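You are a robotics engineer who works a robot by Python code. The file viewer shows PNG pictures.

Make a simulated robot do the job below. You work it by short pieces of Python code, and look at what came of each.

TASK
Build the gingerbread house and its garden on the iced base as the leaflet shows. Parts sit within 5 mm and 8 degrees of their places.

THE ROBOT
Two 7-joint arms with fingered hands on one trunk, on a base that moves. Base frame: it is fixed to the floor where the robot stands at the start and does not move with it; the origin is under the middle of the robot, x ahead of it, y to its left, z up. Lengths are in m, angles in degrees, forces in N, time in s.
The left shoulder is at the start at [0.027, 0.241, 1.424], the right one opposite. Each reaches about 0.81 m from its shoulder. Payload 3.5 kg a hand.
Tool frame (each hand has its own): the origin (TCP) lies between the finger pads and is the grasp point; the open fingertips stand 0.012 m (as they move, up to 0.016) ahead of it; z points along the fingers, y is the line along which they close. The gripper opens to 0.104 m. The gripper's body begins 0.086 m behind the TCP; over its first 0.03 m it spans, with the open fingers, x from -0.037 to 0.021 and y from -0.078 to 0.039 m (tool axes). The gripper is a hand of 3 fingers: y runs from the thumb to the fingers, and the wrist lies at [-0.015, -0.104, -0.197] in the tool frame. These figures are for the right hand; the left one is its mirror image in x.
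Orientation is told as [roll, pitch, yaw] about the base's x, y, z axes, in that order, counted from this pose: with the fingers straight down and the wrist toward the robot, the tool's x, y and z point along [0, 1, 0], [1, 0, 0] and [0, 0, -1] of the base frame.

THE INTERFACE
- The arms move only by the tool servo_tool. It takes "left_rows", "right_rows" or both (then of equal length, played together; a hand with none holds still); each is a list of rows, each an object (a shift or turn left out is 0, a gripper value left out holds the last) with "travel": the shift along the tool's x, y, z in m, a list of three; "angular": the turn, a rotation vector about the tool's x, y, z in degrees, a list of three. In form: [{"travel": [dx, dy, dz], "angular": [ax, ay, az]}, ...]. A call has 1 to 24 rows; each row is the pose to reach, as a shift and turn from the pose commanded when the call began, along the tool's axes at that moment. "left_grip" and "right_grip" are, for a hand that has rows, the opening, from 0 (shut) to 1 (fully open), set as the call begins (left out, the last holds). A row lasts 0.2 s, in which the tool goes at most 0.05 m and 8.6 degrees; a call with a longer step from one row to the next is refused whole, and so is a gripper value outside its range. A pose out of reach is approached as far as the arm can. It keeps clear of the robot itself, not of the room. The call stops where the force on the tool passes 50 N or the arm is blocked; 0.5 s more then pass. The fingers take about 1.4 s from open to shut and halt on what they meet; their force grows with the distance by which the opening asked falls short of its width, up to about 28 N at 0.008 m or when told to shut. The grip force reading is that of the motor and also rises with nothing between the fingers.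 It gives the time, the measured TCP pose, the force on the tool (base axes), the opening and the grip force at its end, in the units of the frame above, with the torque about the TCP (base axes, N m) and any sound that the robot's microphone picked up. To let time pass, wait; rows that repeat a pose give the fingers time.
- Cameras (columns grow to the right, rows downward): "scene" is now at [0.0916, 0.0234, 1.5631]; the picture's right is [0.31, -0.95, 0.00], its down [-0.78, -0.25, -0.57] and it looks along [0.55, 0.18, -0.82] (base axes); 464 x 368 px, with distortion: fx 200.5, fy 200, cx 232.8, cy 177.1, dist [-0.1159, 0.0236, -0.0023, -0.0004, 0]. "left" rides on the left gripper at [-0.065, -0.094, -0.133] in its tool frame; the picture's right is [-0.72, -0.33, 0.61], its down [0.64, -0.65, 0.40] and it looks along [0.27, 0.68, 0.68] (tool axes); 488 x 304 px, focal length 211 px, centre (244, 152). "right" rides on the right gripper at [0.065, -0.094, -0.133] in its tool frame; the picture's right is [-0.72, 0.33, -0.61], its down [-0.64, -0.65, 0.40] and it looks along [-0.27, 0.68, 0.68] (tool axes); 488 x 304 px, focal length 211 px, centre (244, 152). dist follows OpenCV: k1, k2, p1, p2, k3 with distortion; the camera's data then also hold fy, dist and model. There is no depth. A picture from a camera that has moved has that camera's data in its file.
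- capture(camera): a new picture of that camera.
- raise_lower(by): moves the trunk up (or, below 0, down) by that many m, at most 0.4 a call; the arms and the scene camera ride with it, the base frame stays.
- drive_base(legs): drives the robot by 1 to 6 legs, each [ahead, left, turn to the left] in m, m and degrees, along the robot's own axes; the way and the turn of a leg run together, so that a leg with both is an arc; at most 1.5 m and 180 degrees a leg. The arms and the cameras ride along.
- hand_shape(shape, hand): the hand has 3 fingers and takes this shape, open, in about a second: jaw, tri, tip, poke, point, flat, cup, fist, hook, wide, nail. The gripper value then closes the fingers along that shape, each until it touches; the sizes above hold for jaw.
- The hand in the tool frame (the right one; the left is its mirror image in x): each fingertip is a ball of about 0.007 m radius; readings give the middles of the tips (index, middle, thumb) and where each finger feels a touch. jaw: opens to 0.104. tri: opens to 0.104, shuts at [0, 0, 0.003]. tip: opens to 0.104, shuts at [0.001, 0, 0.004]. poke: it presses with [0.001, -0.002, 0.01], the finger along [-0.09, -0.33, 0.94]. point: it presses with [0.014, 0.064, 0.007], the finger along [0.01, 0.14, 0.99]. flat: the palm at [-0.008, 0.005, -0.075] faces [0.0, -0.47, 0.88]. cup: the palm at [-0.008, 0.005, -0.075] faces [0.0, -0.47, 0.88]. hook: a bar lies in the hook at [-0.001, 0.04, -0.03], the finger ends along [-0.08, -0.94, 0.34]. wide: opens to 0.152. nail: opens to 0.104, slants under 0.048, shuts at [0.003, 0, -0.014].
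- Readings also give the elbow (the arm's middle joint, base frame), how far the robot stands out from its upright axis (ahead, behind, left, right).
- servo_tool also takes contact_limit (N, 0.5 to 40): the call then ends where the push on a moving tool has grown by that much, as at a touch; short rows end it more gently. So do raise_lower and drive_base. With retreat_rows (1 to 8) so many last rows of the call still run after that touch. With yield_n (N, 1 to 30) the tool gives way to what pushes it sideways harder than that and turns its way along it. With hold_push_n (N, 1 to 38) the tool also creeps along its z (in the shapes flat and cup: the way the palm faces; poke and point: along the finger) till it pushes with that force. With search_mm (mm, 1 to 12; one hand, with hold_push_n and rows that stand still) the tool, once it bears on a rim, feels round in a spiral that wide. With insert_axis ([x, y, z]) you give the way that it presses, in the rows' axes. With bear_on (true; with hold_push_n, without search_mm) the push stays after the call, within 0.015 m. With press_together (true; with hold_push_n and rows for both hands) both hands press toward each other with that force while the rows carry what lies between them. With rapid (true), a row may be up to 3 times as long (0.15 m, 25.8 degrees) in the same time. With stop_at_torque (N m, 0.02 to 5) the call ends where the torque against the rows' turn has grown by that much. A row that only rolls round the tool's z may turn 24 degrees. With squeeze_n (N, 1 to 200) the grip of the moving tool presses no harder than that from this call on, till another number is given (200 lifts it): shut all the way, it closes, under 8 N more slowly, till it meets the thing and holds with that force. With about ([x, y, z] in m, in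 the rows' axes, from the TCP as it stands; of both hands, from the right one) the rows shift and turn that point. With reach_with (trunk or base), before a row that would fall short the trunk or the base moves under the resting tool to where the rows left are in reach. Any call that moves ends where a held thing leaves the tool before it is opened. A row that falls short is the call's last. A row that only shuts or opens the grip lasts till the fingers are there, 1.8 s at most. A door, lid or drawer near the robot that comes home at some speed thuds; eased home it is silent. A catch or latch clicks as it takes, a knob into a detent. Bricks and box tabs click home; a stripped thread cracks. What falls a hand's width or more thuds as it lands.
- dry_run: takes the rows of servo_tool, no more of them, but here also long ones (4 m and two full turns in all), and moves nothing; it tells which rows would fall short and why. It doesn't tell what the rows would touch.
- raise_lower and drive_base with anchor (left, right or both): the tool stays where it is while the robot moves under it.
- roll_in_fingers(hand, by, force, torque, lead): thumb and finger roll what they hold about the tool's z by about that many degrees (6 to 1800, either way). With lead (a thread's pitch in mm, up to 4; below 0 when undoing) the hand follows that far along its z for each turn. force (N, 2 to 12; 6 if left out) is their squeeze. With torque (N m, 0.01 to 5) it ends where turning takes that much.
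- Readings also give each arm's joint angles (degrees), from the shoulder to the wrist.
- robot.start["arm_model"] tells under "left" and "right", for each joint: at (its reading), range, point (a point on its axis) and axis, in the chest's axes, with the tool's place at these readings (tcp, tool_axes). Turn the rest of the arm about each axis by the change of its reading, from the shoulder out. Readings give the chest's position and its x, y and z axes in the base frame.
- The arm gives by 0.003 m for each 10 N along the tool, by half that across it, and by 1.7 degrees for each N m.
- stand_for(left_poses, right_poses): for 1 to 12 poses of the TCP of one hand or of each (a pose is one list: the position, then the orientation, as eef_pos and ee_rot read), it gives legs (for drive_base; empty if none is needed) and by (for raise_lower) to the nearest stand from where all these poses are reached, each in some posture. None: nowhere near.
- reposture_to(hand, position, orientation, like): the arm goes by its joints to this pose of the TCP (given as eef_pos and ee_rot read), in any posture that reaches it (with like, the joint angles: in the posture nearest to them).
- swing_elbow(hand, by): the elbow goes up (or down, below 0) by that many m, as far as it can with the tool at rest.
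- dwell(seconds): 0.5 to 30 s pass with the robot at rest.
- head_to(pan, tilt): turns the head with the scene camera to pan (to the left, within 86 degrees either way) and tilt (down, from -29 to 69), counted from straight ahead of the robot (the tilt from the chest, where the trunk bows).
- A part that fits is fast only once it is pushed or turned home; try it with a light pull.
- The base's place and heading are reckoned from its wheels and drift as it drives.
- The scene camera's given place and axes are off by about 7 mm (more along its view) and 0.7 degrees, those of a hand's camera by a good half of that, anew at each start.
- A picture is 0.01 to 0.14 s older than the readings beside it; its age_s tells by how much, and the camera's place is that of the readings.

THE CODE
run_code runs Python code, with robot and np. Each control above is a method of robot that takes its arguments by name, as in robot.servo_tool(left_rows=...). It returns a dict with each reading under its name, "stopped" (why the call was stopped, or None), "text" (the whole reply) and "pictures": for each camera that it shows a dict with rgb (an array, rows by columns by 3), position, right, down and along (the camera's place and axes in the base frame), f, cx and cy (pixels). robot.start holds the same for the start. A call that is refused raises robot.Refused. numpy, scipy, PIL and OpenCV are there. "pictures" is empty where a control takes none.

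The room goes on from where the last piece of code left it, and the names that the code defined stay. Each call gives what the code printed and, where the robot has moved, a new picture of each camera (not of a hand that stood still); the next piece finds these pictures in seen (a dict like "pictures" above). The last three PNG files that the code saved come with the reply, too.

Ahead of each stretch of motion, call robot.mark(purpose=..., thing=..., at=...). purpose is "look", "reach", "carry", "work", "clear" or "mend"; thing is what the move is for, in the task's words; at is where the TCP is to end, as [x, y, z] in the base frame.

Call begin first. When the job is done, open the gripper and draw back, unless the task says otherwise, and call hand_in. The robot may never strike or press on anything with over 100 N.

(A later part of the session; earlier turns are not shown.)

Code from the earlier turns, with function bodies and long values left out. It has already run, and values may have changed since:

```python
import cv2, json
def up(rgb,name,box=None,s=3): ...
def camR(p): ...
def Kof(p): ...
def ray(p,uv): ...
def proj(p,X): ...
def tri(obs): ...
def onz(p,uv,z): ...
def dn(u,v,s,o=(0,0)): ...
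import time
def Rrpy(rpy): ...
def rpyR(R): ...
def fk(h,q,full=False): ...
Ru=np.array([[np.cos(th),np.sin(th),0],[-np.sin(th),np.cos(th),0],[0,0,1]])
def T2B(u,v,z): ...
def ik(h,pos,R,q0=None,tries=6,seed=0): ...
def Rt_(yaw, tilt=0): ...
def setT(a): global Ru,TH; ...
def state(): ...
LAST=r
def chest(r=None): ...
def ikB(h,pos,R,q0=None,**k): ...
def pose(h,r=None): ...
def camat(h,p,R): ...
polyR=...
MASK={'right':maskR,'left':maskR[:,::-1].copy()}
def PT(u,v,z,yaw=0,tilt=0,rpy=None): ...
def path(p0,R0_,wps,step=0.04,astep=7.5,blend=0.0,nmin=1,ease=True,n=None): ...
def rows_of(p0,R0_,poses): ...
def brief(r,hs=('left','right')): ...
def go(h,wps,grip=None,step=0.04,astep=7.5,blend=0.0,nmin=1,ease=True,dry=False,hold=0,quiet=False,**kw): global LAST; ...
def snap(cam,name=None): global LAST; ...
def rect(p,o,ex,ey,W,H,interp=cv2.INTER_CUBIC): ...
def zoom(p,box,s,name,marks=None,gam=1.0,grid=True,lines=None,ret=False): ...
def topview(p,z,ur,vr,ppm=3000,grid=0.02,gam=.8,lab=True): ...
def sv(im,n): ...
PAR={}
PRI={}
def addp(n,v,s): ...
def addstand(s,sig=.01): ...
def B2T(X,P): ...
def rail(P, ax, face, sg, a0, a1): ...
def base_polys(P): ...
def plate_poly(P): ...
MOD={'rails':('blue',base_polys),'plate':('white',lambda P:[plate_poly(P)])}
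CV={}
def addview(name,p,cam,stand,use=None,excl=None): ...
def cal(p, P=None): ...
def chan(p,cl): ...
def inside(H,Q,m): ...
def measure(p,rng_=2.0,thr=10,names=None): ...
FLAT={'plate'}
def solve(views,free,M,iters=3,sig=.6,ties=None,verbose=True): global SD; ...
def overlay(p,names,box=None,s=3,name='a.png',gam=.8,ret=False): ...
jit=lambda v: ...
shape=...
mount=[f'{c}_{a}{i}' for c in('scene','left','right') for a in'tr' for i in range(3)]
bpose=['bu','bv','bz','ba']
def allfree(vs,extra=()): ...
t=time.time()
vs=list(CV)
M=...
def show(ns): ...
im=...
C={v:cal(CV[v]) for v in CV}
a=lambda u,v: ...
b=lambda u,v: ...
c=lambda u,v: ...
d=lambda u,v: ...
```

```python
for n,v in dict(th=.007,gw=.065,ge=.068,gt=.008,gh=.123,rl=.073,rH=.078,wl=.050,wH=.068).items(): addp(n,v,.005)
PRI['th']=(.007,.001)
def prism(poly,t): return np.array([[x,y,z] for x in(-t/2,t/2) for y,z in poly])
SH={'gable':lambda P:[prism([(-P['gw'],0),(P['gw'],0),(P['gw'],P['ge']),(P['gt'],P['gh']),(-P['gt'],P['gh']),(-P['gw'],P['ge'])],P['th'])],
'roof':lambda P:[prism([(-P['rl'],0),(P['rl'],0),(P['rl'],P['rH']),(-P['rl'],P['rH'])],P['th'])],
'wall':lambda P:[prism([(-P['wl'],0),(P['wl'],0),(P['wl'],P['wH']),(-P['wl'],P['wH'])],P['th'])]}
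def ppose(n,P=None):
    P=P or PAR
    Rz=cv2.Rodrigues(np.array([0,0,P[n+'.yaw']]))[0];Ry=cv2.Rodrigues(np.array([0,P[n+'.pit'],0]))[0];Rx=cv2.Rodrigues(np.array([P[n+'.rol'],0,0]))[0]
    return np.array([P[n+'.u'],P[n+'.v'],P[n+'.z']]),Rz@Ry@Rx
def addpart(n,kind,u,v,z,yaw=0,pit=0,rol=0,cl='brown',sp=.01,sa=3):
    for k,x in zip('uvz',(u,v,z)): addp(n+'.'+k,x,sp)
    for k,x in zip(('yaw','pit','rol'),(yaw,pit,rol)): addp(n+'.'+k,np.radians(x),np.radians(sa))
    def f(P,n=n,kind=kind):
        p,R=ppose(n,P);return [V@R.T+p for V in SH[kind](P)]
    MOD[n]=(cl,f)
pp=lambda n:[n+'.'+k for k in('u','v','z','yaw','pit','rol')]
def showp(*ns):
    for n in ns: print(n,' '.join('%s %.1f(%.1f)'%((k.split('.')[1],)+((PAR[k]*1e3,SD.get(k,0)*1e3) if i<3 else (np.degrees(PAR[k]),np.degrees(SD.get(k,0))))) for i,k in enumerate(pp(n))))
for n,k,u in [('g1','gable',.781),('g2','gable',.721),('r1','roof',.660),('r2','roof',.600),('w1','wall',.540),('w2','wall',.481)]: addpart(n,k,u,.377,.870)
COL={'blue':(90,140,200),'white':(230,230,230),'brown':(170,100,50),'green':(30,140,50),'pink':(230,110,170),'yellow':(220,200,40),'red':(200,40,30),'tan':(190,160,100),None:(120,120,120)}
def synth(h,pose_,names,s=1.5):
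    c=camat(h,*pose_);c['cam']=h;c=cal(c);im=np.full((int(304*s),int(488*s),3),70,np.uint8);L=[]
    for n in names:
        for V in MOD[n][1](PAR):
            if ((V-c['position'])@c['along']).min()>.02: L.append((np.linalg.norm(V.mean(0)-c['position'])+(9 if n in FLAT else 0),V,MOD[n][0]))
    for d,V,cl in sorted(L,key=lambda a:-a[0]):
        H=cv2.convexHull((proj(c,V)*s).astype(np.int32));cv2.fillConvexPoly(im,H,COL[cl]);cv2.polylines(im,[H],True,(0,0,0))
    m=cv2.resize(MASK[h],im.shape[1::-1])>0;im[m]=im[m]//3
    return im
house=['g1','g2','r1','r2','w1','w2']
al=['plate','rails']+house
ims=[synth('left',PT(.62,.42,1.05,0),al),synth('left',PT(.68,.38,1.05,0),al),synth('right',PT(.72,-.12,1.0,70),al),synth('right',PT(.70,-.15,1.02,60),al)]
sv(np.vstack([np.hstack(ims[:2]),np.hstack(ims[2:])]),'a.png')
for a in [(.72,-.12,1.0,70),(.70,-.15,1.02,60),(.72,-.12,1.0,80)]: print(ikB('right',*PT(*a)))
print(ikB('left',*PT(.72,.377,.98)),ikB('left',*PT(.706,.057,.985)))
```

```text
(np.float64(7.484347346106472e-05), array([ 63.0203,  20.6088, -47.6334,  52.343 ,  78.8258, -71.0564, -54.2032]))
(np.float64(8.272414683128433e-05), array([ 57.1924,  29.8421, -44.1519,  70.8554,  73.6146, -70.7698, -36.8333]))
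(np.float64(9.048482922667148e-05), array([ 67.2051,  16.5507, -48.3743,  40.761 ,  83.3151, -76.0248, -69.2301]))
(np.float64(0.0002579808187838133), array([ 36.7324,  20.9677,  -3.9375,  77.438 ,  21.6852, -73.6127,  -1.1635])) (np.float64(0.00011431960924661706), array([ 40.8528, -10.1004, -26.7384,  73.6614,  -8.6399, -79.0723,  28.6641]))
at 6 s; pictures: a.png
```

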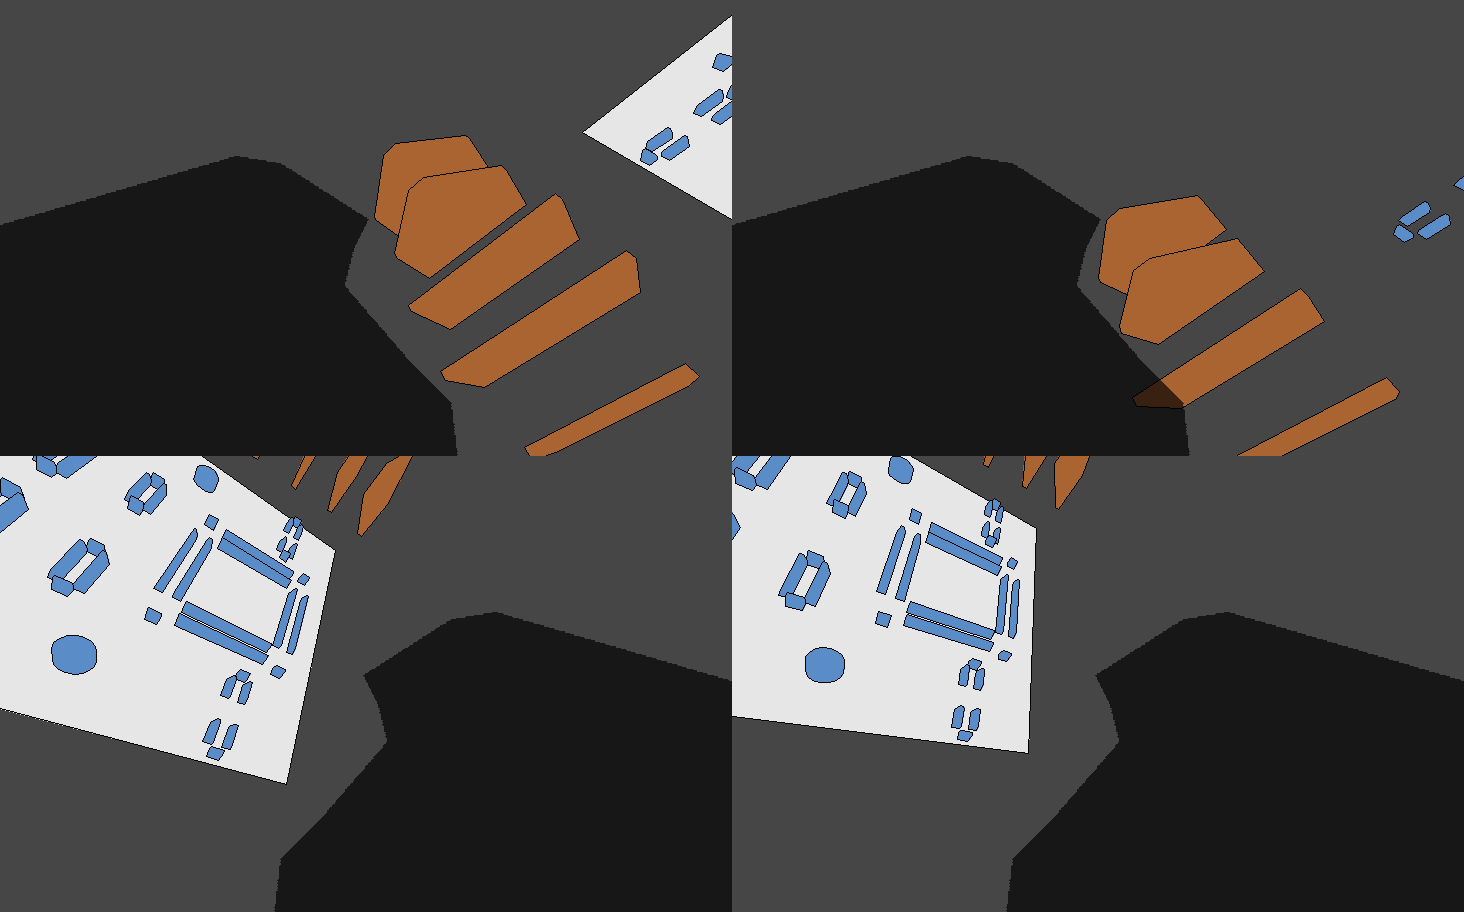

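```python
def go2(wl,wr,gl=None,gr=None,step=0.04,astep=7.5,blend=0.0,dry=False,**kw):
    global LAST
    W={'left':[wl] if isinstance(wl,tuple) else wl,'right':[wr] if isinstance(wr,tuple) else wr}
    S0={h:pose(h) for h in W}
    n=max(len(path(*S0[h],W[h],step,astep,blend)) for h in W)
    Ps={h:path(*S0[h],W[h],step,astep,blend,n=n) for h in W}
    if dry:
        idx=np.unique(np.linspace(0,n-1,min(24,n)).round().astype(int))
        print(n,robot.dry_run(**{h+'_rows':rows_of(*S0[h],[Ps[h][i] for i in idx]) for h in W})['text']);return
    while n:
        k=n if n<=24 else min(24,(n+1)//2)
        a={h+'_rows':rows_of(*S0[h],Ps[h][:k]) for h in W}
        if gl is not None: a['left_grip']=float(gl)
        if gr is not None: a['right_grip']=float(gr)
        LAST=robot.servo_tool(**a,**kw)
        if LAST['stopped']: break
        S0={h:Ps[h][k-1] for h in W};Ps={h:Ps[h][k:] for h in W};n-=k
    brief(LAST);return LAST
def mark(purpose,thing,tg):
    robot.mark(purpose=purpose,thing=thing,at=[float(x) for x in tg[0]])
tl_=PT(.62,.39,1.06);tr_=PT(.70,-.14,1.02,65)
mark('reach','gable wall',tl_)
go2([PT(.54,.23,1.04),tl_],[PT(.70,-.10,1.06,25),tr_],gl=.3,gr=.3,blend=1)
print(LAST['left_fingertips'],LAST['right_fingertips'])
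```

```text
t 9.9 stopped: None
  left T [0.6202 0.3894 1.0605] rpy [0.1 0.  0.2] F [0.  0.  0.1] M [-0.03 -0.01 -0.03] w 0.0301 g 0.0 q [ 26  27   5 110  28 -96   4]
  right T [ 0.7003 -0.1388  1.0187] rpy [-0.1 -0.4 65. ] F [-0.1 -1.   0.3] M [ 0.03 -0.02  0.  ] w 0.03 g 0.0 q [ 56  26 -39  68  72 -75 -44]
   > left joints allow a turn about the tool's z of: [170.0, -190.0]
   > right joints allow a turn about the tool's z of: [160.0, -30.0]
[[-0.0062, 0.0213, 0.0043], [0.0113, 0.0232, 0.0041], [-0.0004, -0.0231, 0.0033]] [[0.0062, 0.0217, 0.0039], [-0.0112, 0.0229, 0.0039], [-0.0005, -0.0231, 0.0031]]
at 10 s; pictures: scene, right, left
```

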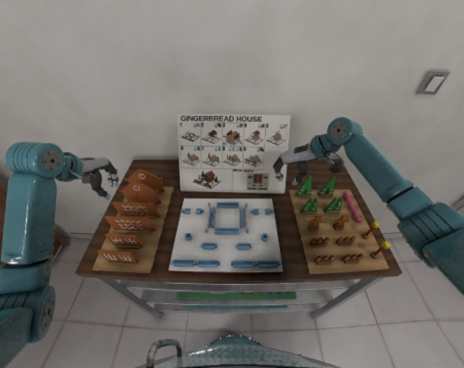

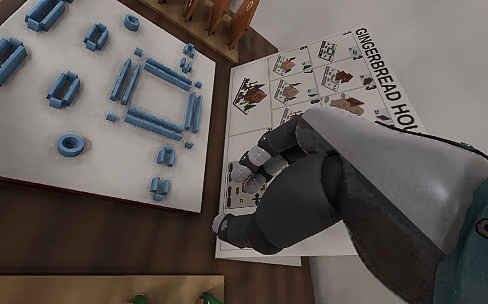

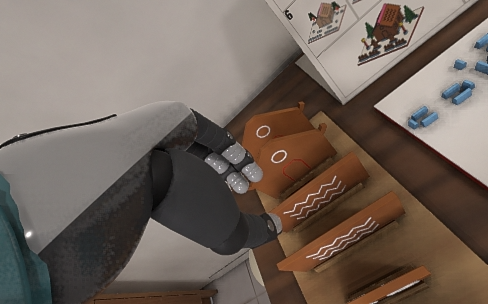

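```python
polyR2=np.array([(238,160),(260,135),(300,109),(330,104),(488,150),(488,304),(395,304),(345,225),(270,256),(215,240),(212,215),(245,195)],np.int32)
maskR2=np.zeros((304,488),np.uint8);cv2.fillPoly(maskR2,[polyR2],1)
MASK_OPEN=dict(MASK)
def addv(name,p,cam,stand=None,**k):
    q=addview(name,p,cam,STAND if stand is None else stand,**k);q['read']={a:b for a,b in LAST.items() if a!='pictures'}
    if cam!='scene':
        q['nomask']=True;pl=polyR2 if LAST[cam+'_width']<.06 else polyR
        pl=pl if cam=='right' else np.c_[487-pl[:,0],pl[:,1]]
        q['excl']=q['excl']+[pl.tolist()]
    return q
STAND=1
for c in seen: addv('p4'+c[0].upper(),seen[c],c)
vs=list(CV)
for rg in(3,1.5):
    for v in('p4S','p4L','p4R'): M[v]=measure(CV[v],rg)
    solve(vs,allfree(vs,shape),M,iters=2)
show(mount);show(bpose)
for v in vs[-3:]: show(jit(v))
zoom(CV['p4L'],(200,80,450,304),6,'a.png',gam=.7)
overlay(CV['p4L'],house,(200,80,450,304),6,'b.png')
overlay(CV['p4S'],house,(85,160,185,280),9,'c.png')
```

```text
{'p0S': (40, 0.13), 'p0R': (527, 0.13), 'p0L': (347, 0.12), 'p1S': (93, 0.09), 'p1R': (400, 0.12), 'p1L': (268, 0.14), 'p2S': (232, 0.14), 'p2R': (918, 0.13), 'p2L': (1006, 0.12), 'p3S': (235, 0.11), 'p3R': (177, 0.1), 'p4S': (276, 0.15), 'p4R': (419, 0.28), 'p4L': (238, 0.08)}
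{'p0S': (40, 0.14), 'p0R': (527, 0.12), 'p0L': (347, 0.12), 'p1S': (93, 0.09), 'p1R': (400, 0.12), 'p1L': (268, 0.14), 'p2S': (232, 0.14), 'p2R': (918, 0.14), 'p2L': (1006, 0.12), 'p3S': (235, 0.11), 'p3R': (177, 0.09), 'p4S': (275, 0.14), 'p4R': (649, 0.15), 'p4L': (245, 0.08)}
scene_t0 -0.96(2.89), scene_t1 0.42(2.48), scene_t2 8.69(1.63), scene_r0 -0.35(0.18), scene_r1 0.22(0.22), scene_r2 -0.25(0.16), left_t0 -4.76(1.45), left_t1 -3.16(1.00), left_t2 6.51(1.43), left_r0 0.07(0.12), left_r1 0.51(0.10), left_r2 0.24(0.11), right_t0 3.22(1.15), right_t1 -1.78(1.08), right_t2 1.12(1.42), right_r0 -0.16(0.10), right_r1 -0.02(0.10), right_r2 0.19(0.11)
bu 605.40(0.69), bv 56.76(0.68), bz 873.26(1.83), ba -0.32(0.14)
p4S_jt0 0.00(0.54), p4S_jt1 0.00(0.54), p4S_jt2 0.00(0.56), p4S_jr0 -0.00(0.06), p4S_jr1 -0.00(0.06), p4S_jr2 0.00(0.07)
p4R_jt0 -0.54(0.53), p4R_jt1 -0.33(0.55), p4R_jt2 0.33(0.51), p4R_jr0 -0.03(0.06), p4R_jr1 0.02(0.07), p4R_jr2 -0.02(0.06)
p4L_jt0 -0.15(0.50), p4L_jt1 0.07(0.50), p4L_jt2 0.67(0.53), p4L_jr0 0.05(0.07), p4L_jr1 0.08(0.07), p4L_jr2 0.01(0.07)
at 10 s; pictures: a.png, b.png, c.png
```

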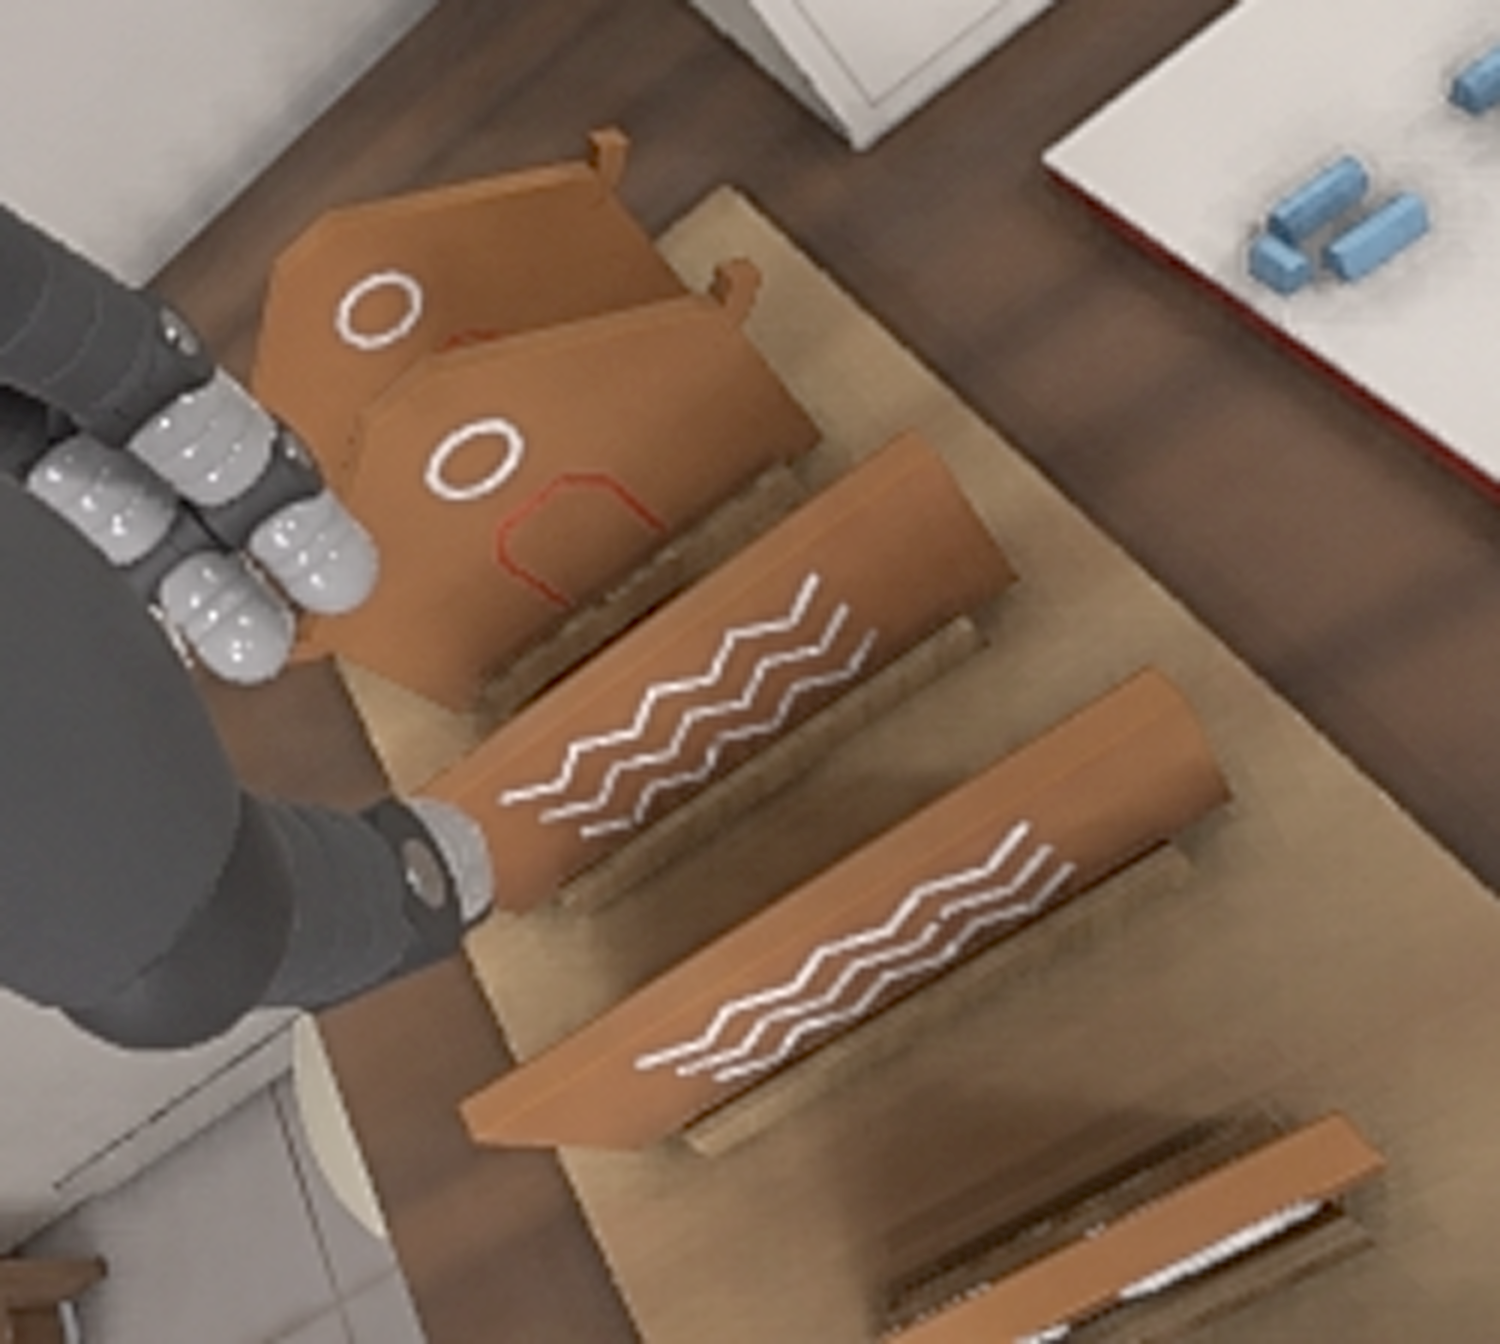

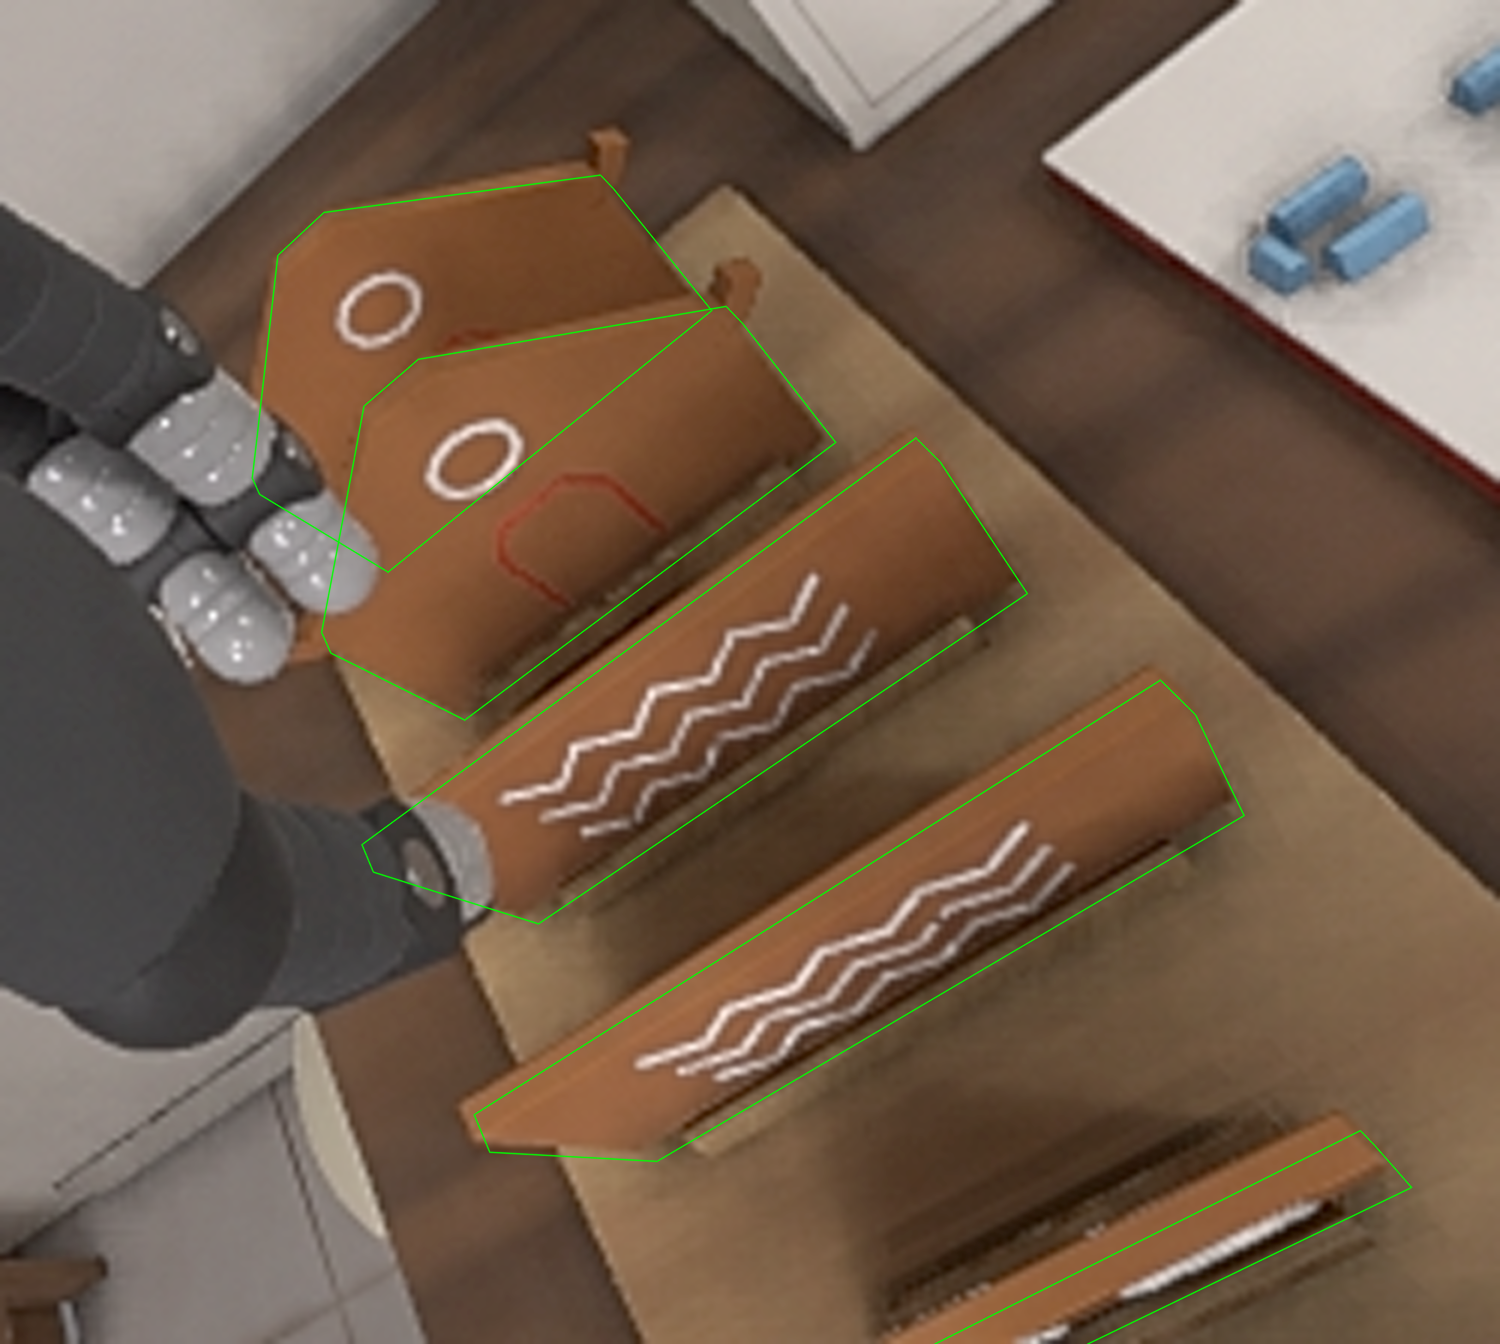

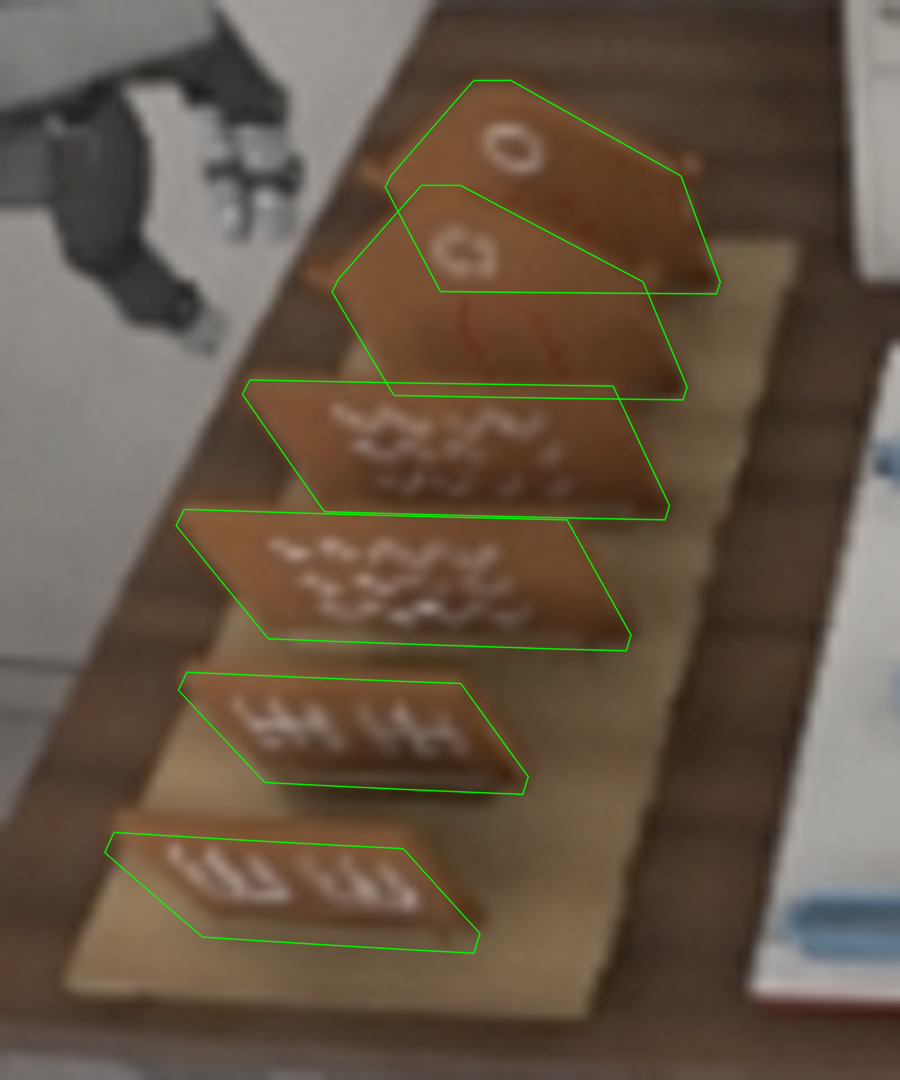

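```python
def tipsT(p,h):
    pos,R=pose(h,p['read']);return (pos+np.array(p['read'][h+'_fingertips'])@R.T)@Ru.T
def circ(c,X,r=.007):
    d=X-c['position'];d/=np.linalg.norm(d);a=np.cross(d,[0,0,1]);a/=np.linalg.norm(a);b=np.cross(d,a);t=np.linspace(0,2*np.pi,25)[:,None]
    return proj(c,X+r*(a*np.cos(t)+b*np.sin(t)))
ims=[]
for v,h,box in(('p4L','left',(200,135,300,245)),('p4R','right',(188,135,288,245))):
    p=CV[v];c=cal(p);c0=dict(p);c0.update(position=Ru@p['position'],right=Ru@p['right'],down=Ru@p['down'],along=Ru@p['along'])
    ims.append(zoom(p,box,8,'',gam=.7,ret=True,lines=[circ(c,X) for X in tipsT(p,h)]+[(circ(c0,X),(255,0,0)) for X in tipsT(p,h)]))
sv(np.hstack(ims),'a.png')
ims=[]
for v,h,box in(('p4S','left',(80,160,130,210)),('p4S','right',(265,150,315,200))):
    p=CV[v];c=cal(p)
    ims.append(zoom(p,box,14,'',gam=.7,ret=True,lines=[circ(c,X) for X in tipsT(p,h)]))
sv(np.hstack(ims),'b.png')
```

```text
at 10 s; pictures: a.png, b.png
```

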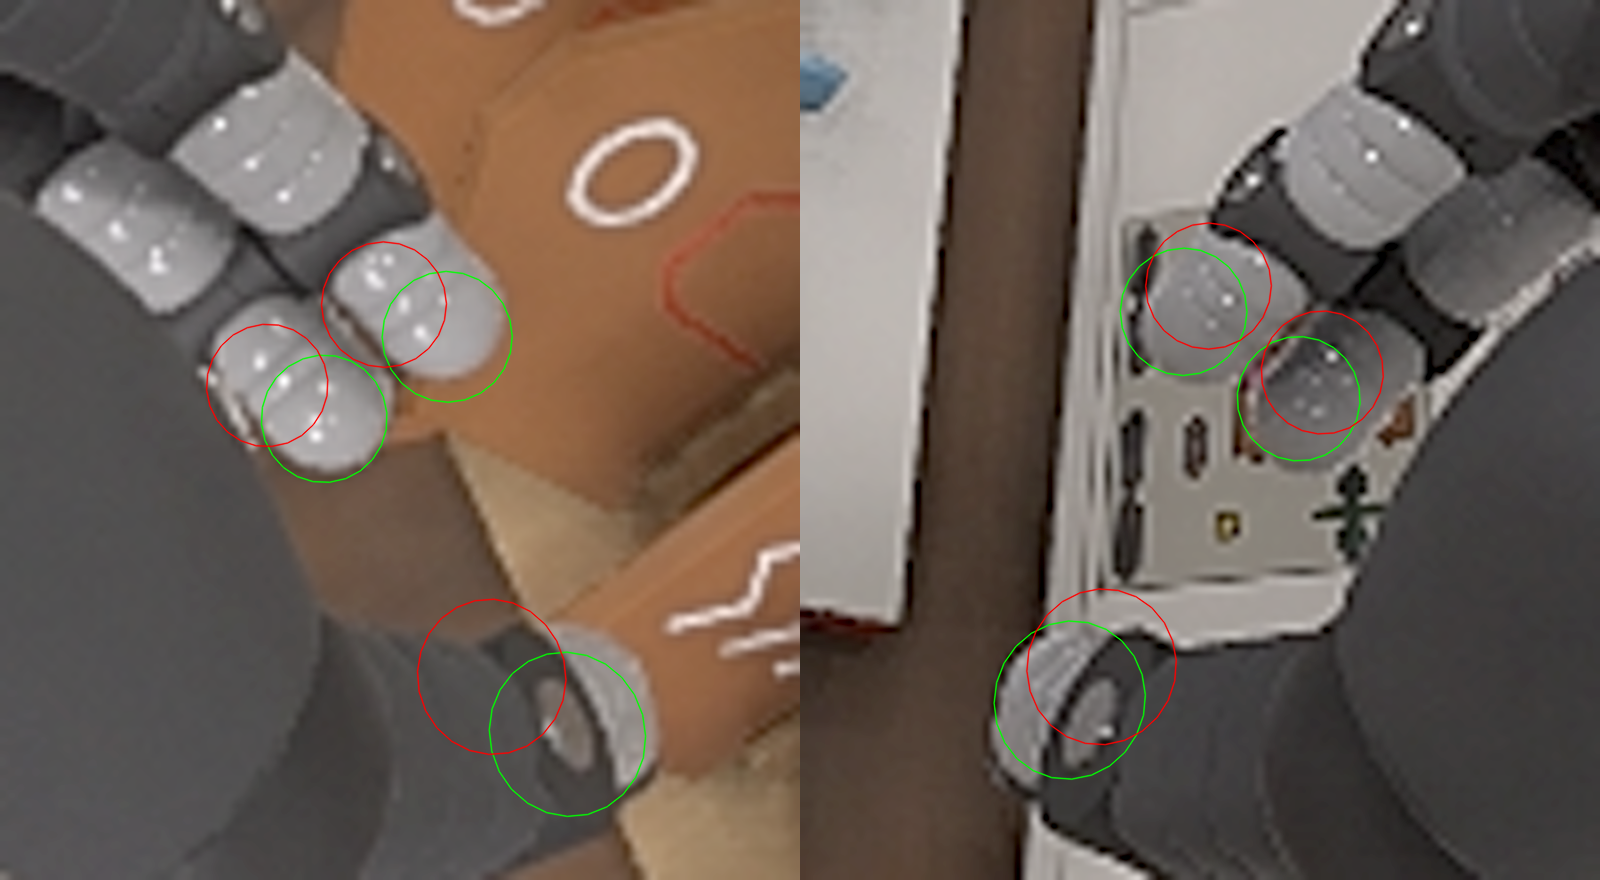

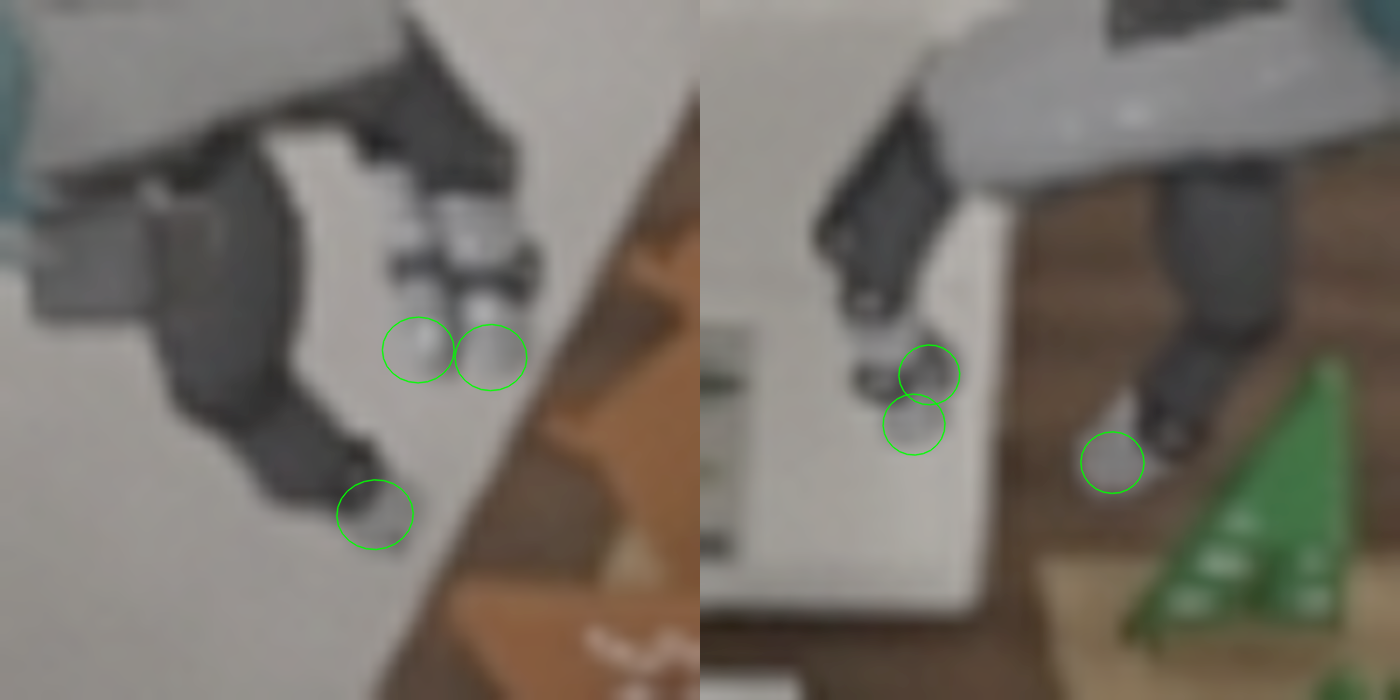

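```python
for n,v in dict(hk0=.0,hk1=.005,hkh=.010).items(): addp(n,v,.004)
def gable_sh(P):
    L=[prism([(-P['gw'],0),(P['gw'],0),(P['gw'],P['ge']),(P['gt'],P['gh']),(-P['gt'],P['gh']),(-P['gw'],P['ge'])],P['th'])]
    d=np.array([P['gw']-P['gt'],P['ge']-P['gh']]);d/=np.linalg.norm(d);n=np.array([-d[1],d[0]]);e=np.array([P['gw'],P['ge']])
    q=np.array([e+d*P['hk0']-n*.003,e+d*P['hk1']-n*.003,e+d*P['hk1']+n*P['hkh'],e+d*P['hk0']+n*P['hkh']])
    return L+[prism(q,P['th']),prism(q*[-1,1],P['th'])]
SH['gable']=gable_sh
addp('tz',.872,.004)
def ppose(n,P=None):
    P=P or PAR
    Rz=cv2.Rodrigues(np.array([0,0,P[n+'.yaw']]))[0];Ry=cv2.Rodrigues(np.array([0,P[n+'.pit'],0]))[0];Rx=cv2.Rodrigues(np.array([P[n+'.rol'],0,0]))[0]
    return np.array([P[n+'.u'],P[n+'.v'],P[n+'.z']+(P['tz'] if n in ONTRAY else 0)]),Rz@Ry@Rx
ONTRAY=set(house)
for n,k,u in [('g1','gable',.782),('g2','gable',.723),('r1','roof',.664),('r2','roof',.604),('w1','wall',.545),('w2','wall',.487)]:
    addpart(n,k,u,.380,0,sa=1.5);PRI[n+'.z']=(0,.0002);PRI[n+'.rol']=(0,.002)
PAR['gt']=.011
hv=['p4L','p4S','p1S','p0L','p2L','p4R','p3S']
for v in hv: CV[v]['use']=['rails','plate']+house
CV['p3S']['excl'].append([(104,210),(130,204),(185,200),(185,290),(90,290)])
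hshape=['th','gw','ge','gt','gh','rl','rH','wl','wH','tz','hk0','hk1','hkh']
fr=hshape+sum([pp(n) for n in house],[])
for rg in(3,2.5,2,1.5):
    MH={v:measure(CV[v],rg,names=house) for v in hv};solve(hv,fr,MH,iters=2)
show(hshape);showp(*house)
overlay(CV['p4L'],house,(200,80,450,304),6,'b.png')
overlay(CV['p4S'],house,(85,160,185,280),9,'c.png')
sv(np.hstack([overlay(CV['p2L'],house,(120,204,270,304),6,ret=True),overlay(CV['p4R'],house,(160,0,270,100),6,ret=True)]),'a.png')
```

```text
{'p4L': (228, 0.12), 'p4S': (75, 0.12), 'p1S': (54, 0.15), 'p4R': (46, 0.12), 'p3S': (30, 0.16)}
{'p4L': (240, 0.12), 'p4S': (71, 0.13), 'p1S': (49, 0.16), 'p4R': (49, 0.11), 'p3S': (26, 0.1)}
{'p4L': (231, 0.12), 'p4S': (71, 0.13), 'p1S': (49, 0.18), 'p4R': (48, 0.12), 'p3S': (26, 0.12)}
{'p4L': (230, 0.12), 'p4S': (71, 0.13), 'p1S': (49, 0.19), 'p4R': (47, 0.12), 'p3S': (26, 0.12)}
th 6.66(0.53), gw 64.94(0.57), ge 71.78(1.97), gt 8.74(1.77), gh 119.53(2.10), rl 74.83(0.58), rH 75.42(2.03), wl 50.02(1.09), wH 67.22(2.24), tz 872.20(1.65), hk0 0.92(1.60), hk1 7.47(1.16), hkh 8.15(1.32)
g1 u 782.9(0.9) v 377.4(0.6) z 0.0(0.2) yaw 0.4(0.5) pit -0.2(0.9) rol -0.0(0.1)
g2 u 723.1(1.2) v 377.8(0.7) z -0.0(0.2) yaw 0.2(0.7) pit -0.2(1.0) rol -0.0(0.1)
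r1 u 663.3(0.7) v 377.9(0.7) z -0.0(0.2) yaw 0.1(0.3) pit -0.2(0.9) rol -0.0(0.1)
r2 u 603.3(0.5) v 377.9(0.5) z 0.0(0.2) yaw -0.0(0.2) pit -0.2(0.6) rol 0.0(0.1)
w1 u 544.2(0.3) v 377.5(1.2) z 0.0(0.2) yaw 0.0(0.3) pit -0.9(0.5) rol 0.0(0.1)
w2 u 488.2(1.7) v 377.5(2.0) z -0.0(0.2) yaw -0.0(1.1) pit -0.2(1.3) rol -0.0(0.1)
at 10 s; pictures: b.png, c.png, a.png
```

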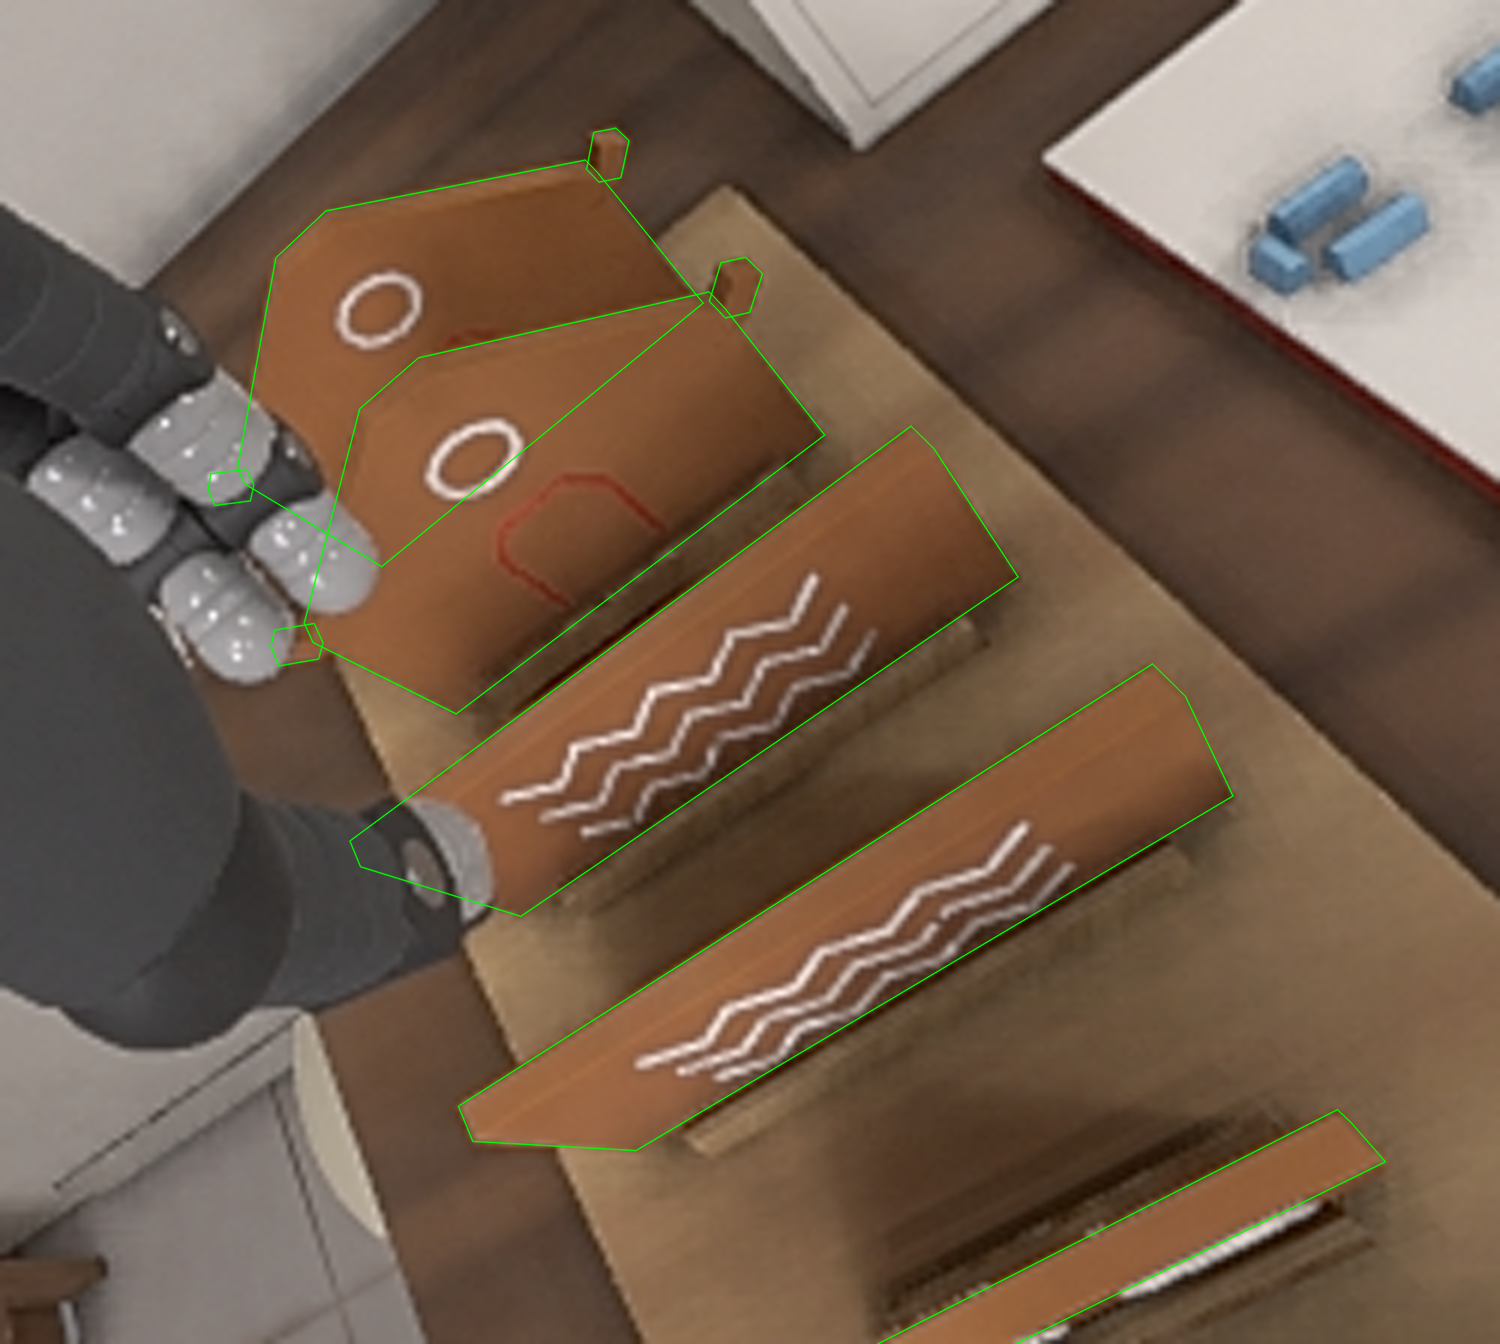

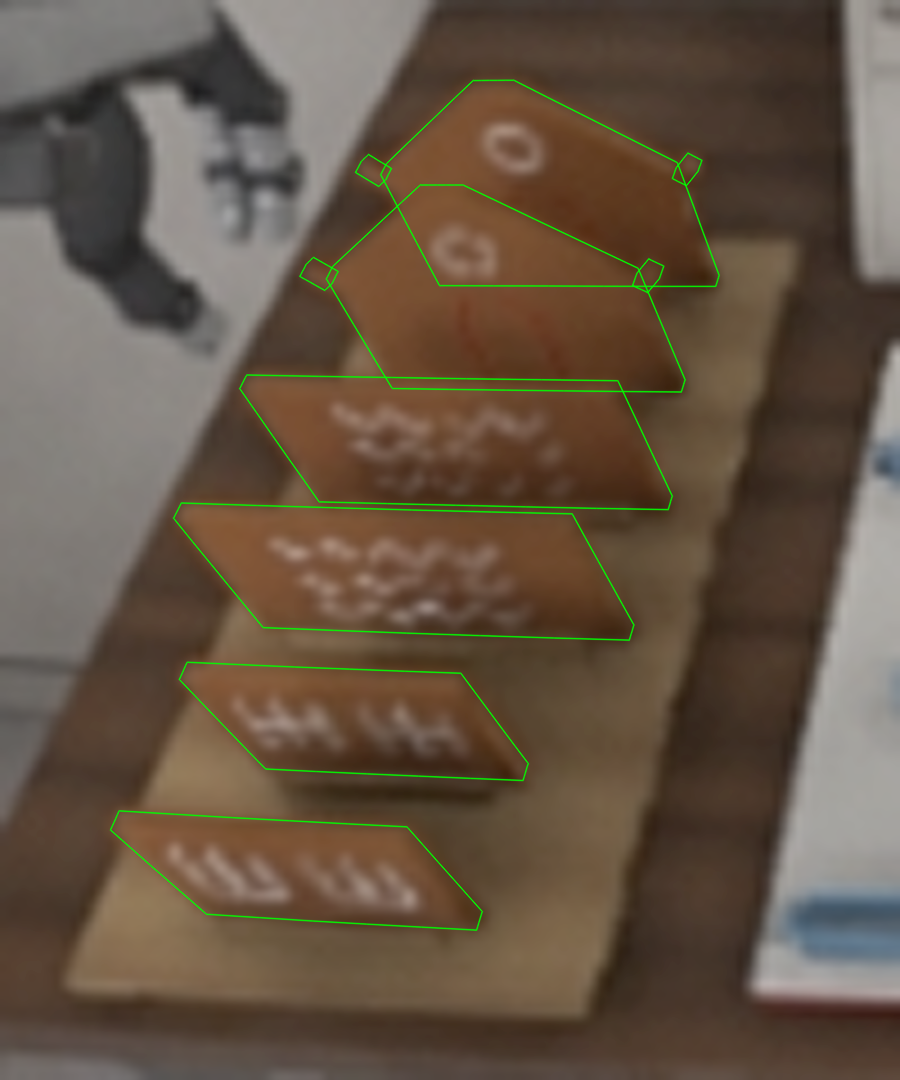

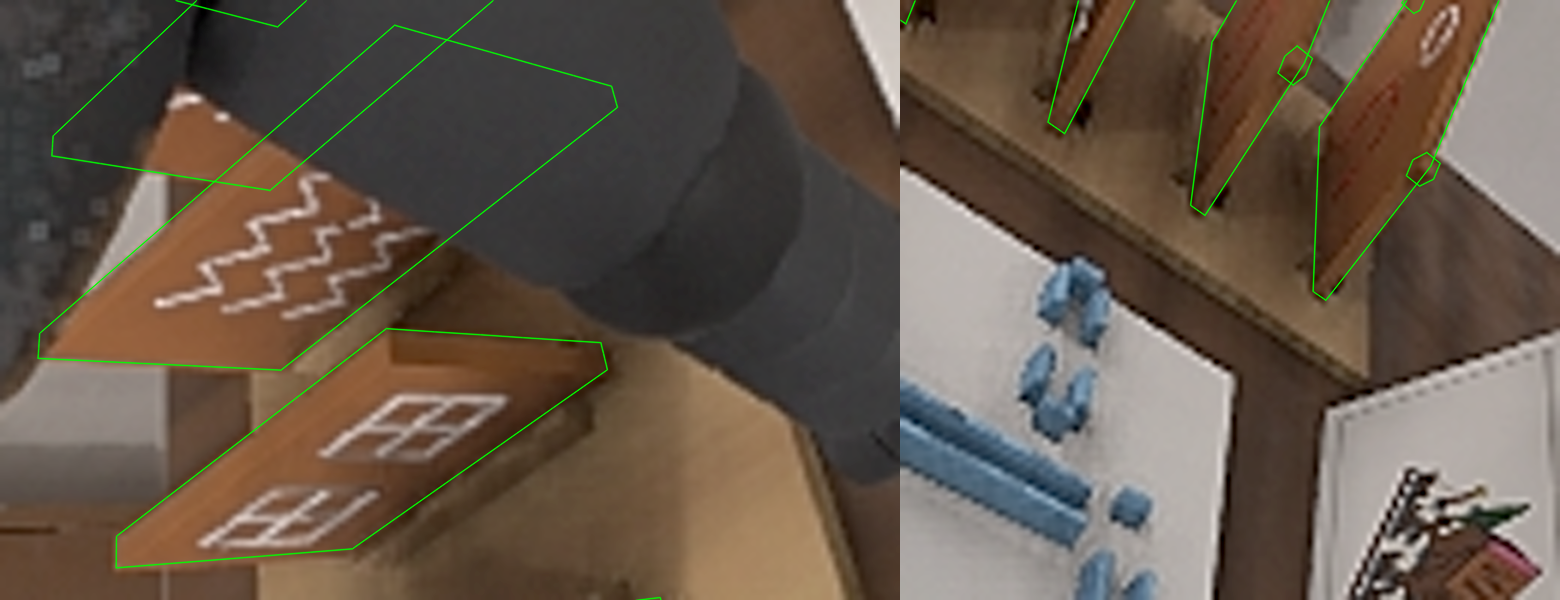

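```python
def grip(h,val,n=1,**kw):
    global LAST
    LAST=robot.servo_tool(**{h+'_rows':[{'travel':[0,0,0]}]*n,h+'_grip':float(val)},**kw);brief(LAST,(h,));print('  tips',LAST[h+'_fingertips']);return LAST
tg_=PT(.7231,.3778,.977)
mark('reach','gable wall',tg_)
go('left',[PT(.715,.378,1.035),PT(.7231,.3778,1.015),tg_],step=.03,blend=.6)
assert not LAST['stopped']
grip('left',0,squeeze_n=12)
```

```text
t 11.7 stopped: None
  left T [0.7235 0.3775 0.9765] rpy [-0.1  0.1 -0.4] F [-0.   0.6  0.9] M [-0.03 -0.01  0.  ] w 0.0302 g 0.1 q [ 38  21  -4  76  22 -72  -2]
   > left joints allow a turn about the tool's z of: [60.0, -100.0]
t 13.4 stopped: None
  left T [0.7236 0.3777 0.977 ] rpy [-0.1  0.  -0.4] F [0.3 0.3 0.4] M [ 0.04 -0.   -0.01] w 0.0006 g 12.3 q [ 37  21  -4  76  22 -72  -2]
   > left_mean force: [0.24, -0.01, 0.14]
   > left_touch: [[-0.0065, 0.0042, 0.0046], [0.011, 0.004, 0.0039], [0.0, -0.003, 0.0028]]
   > right_mean force: [0.07, 0.12, 0.02]
   > left joints allow a turn about the tool's z of: [60.0, -100.0]
  tips [[-0.006, 0.009, 0.0041], [0.0114, 0.0093, 0.0041], [-0.0009, -0.0078, 0.0031]]
at 13 s; pictures: scene, left
```

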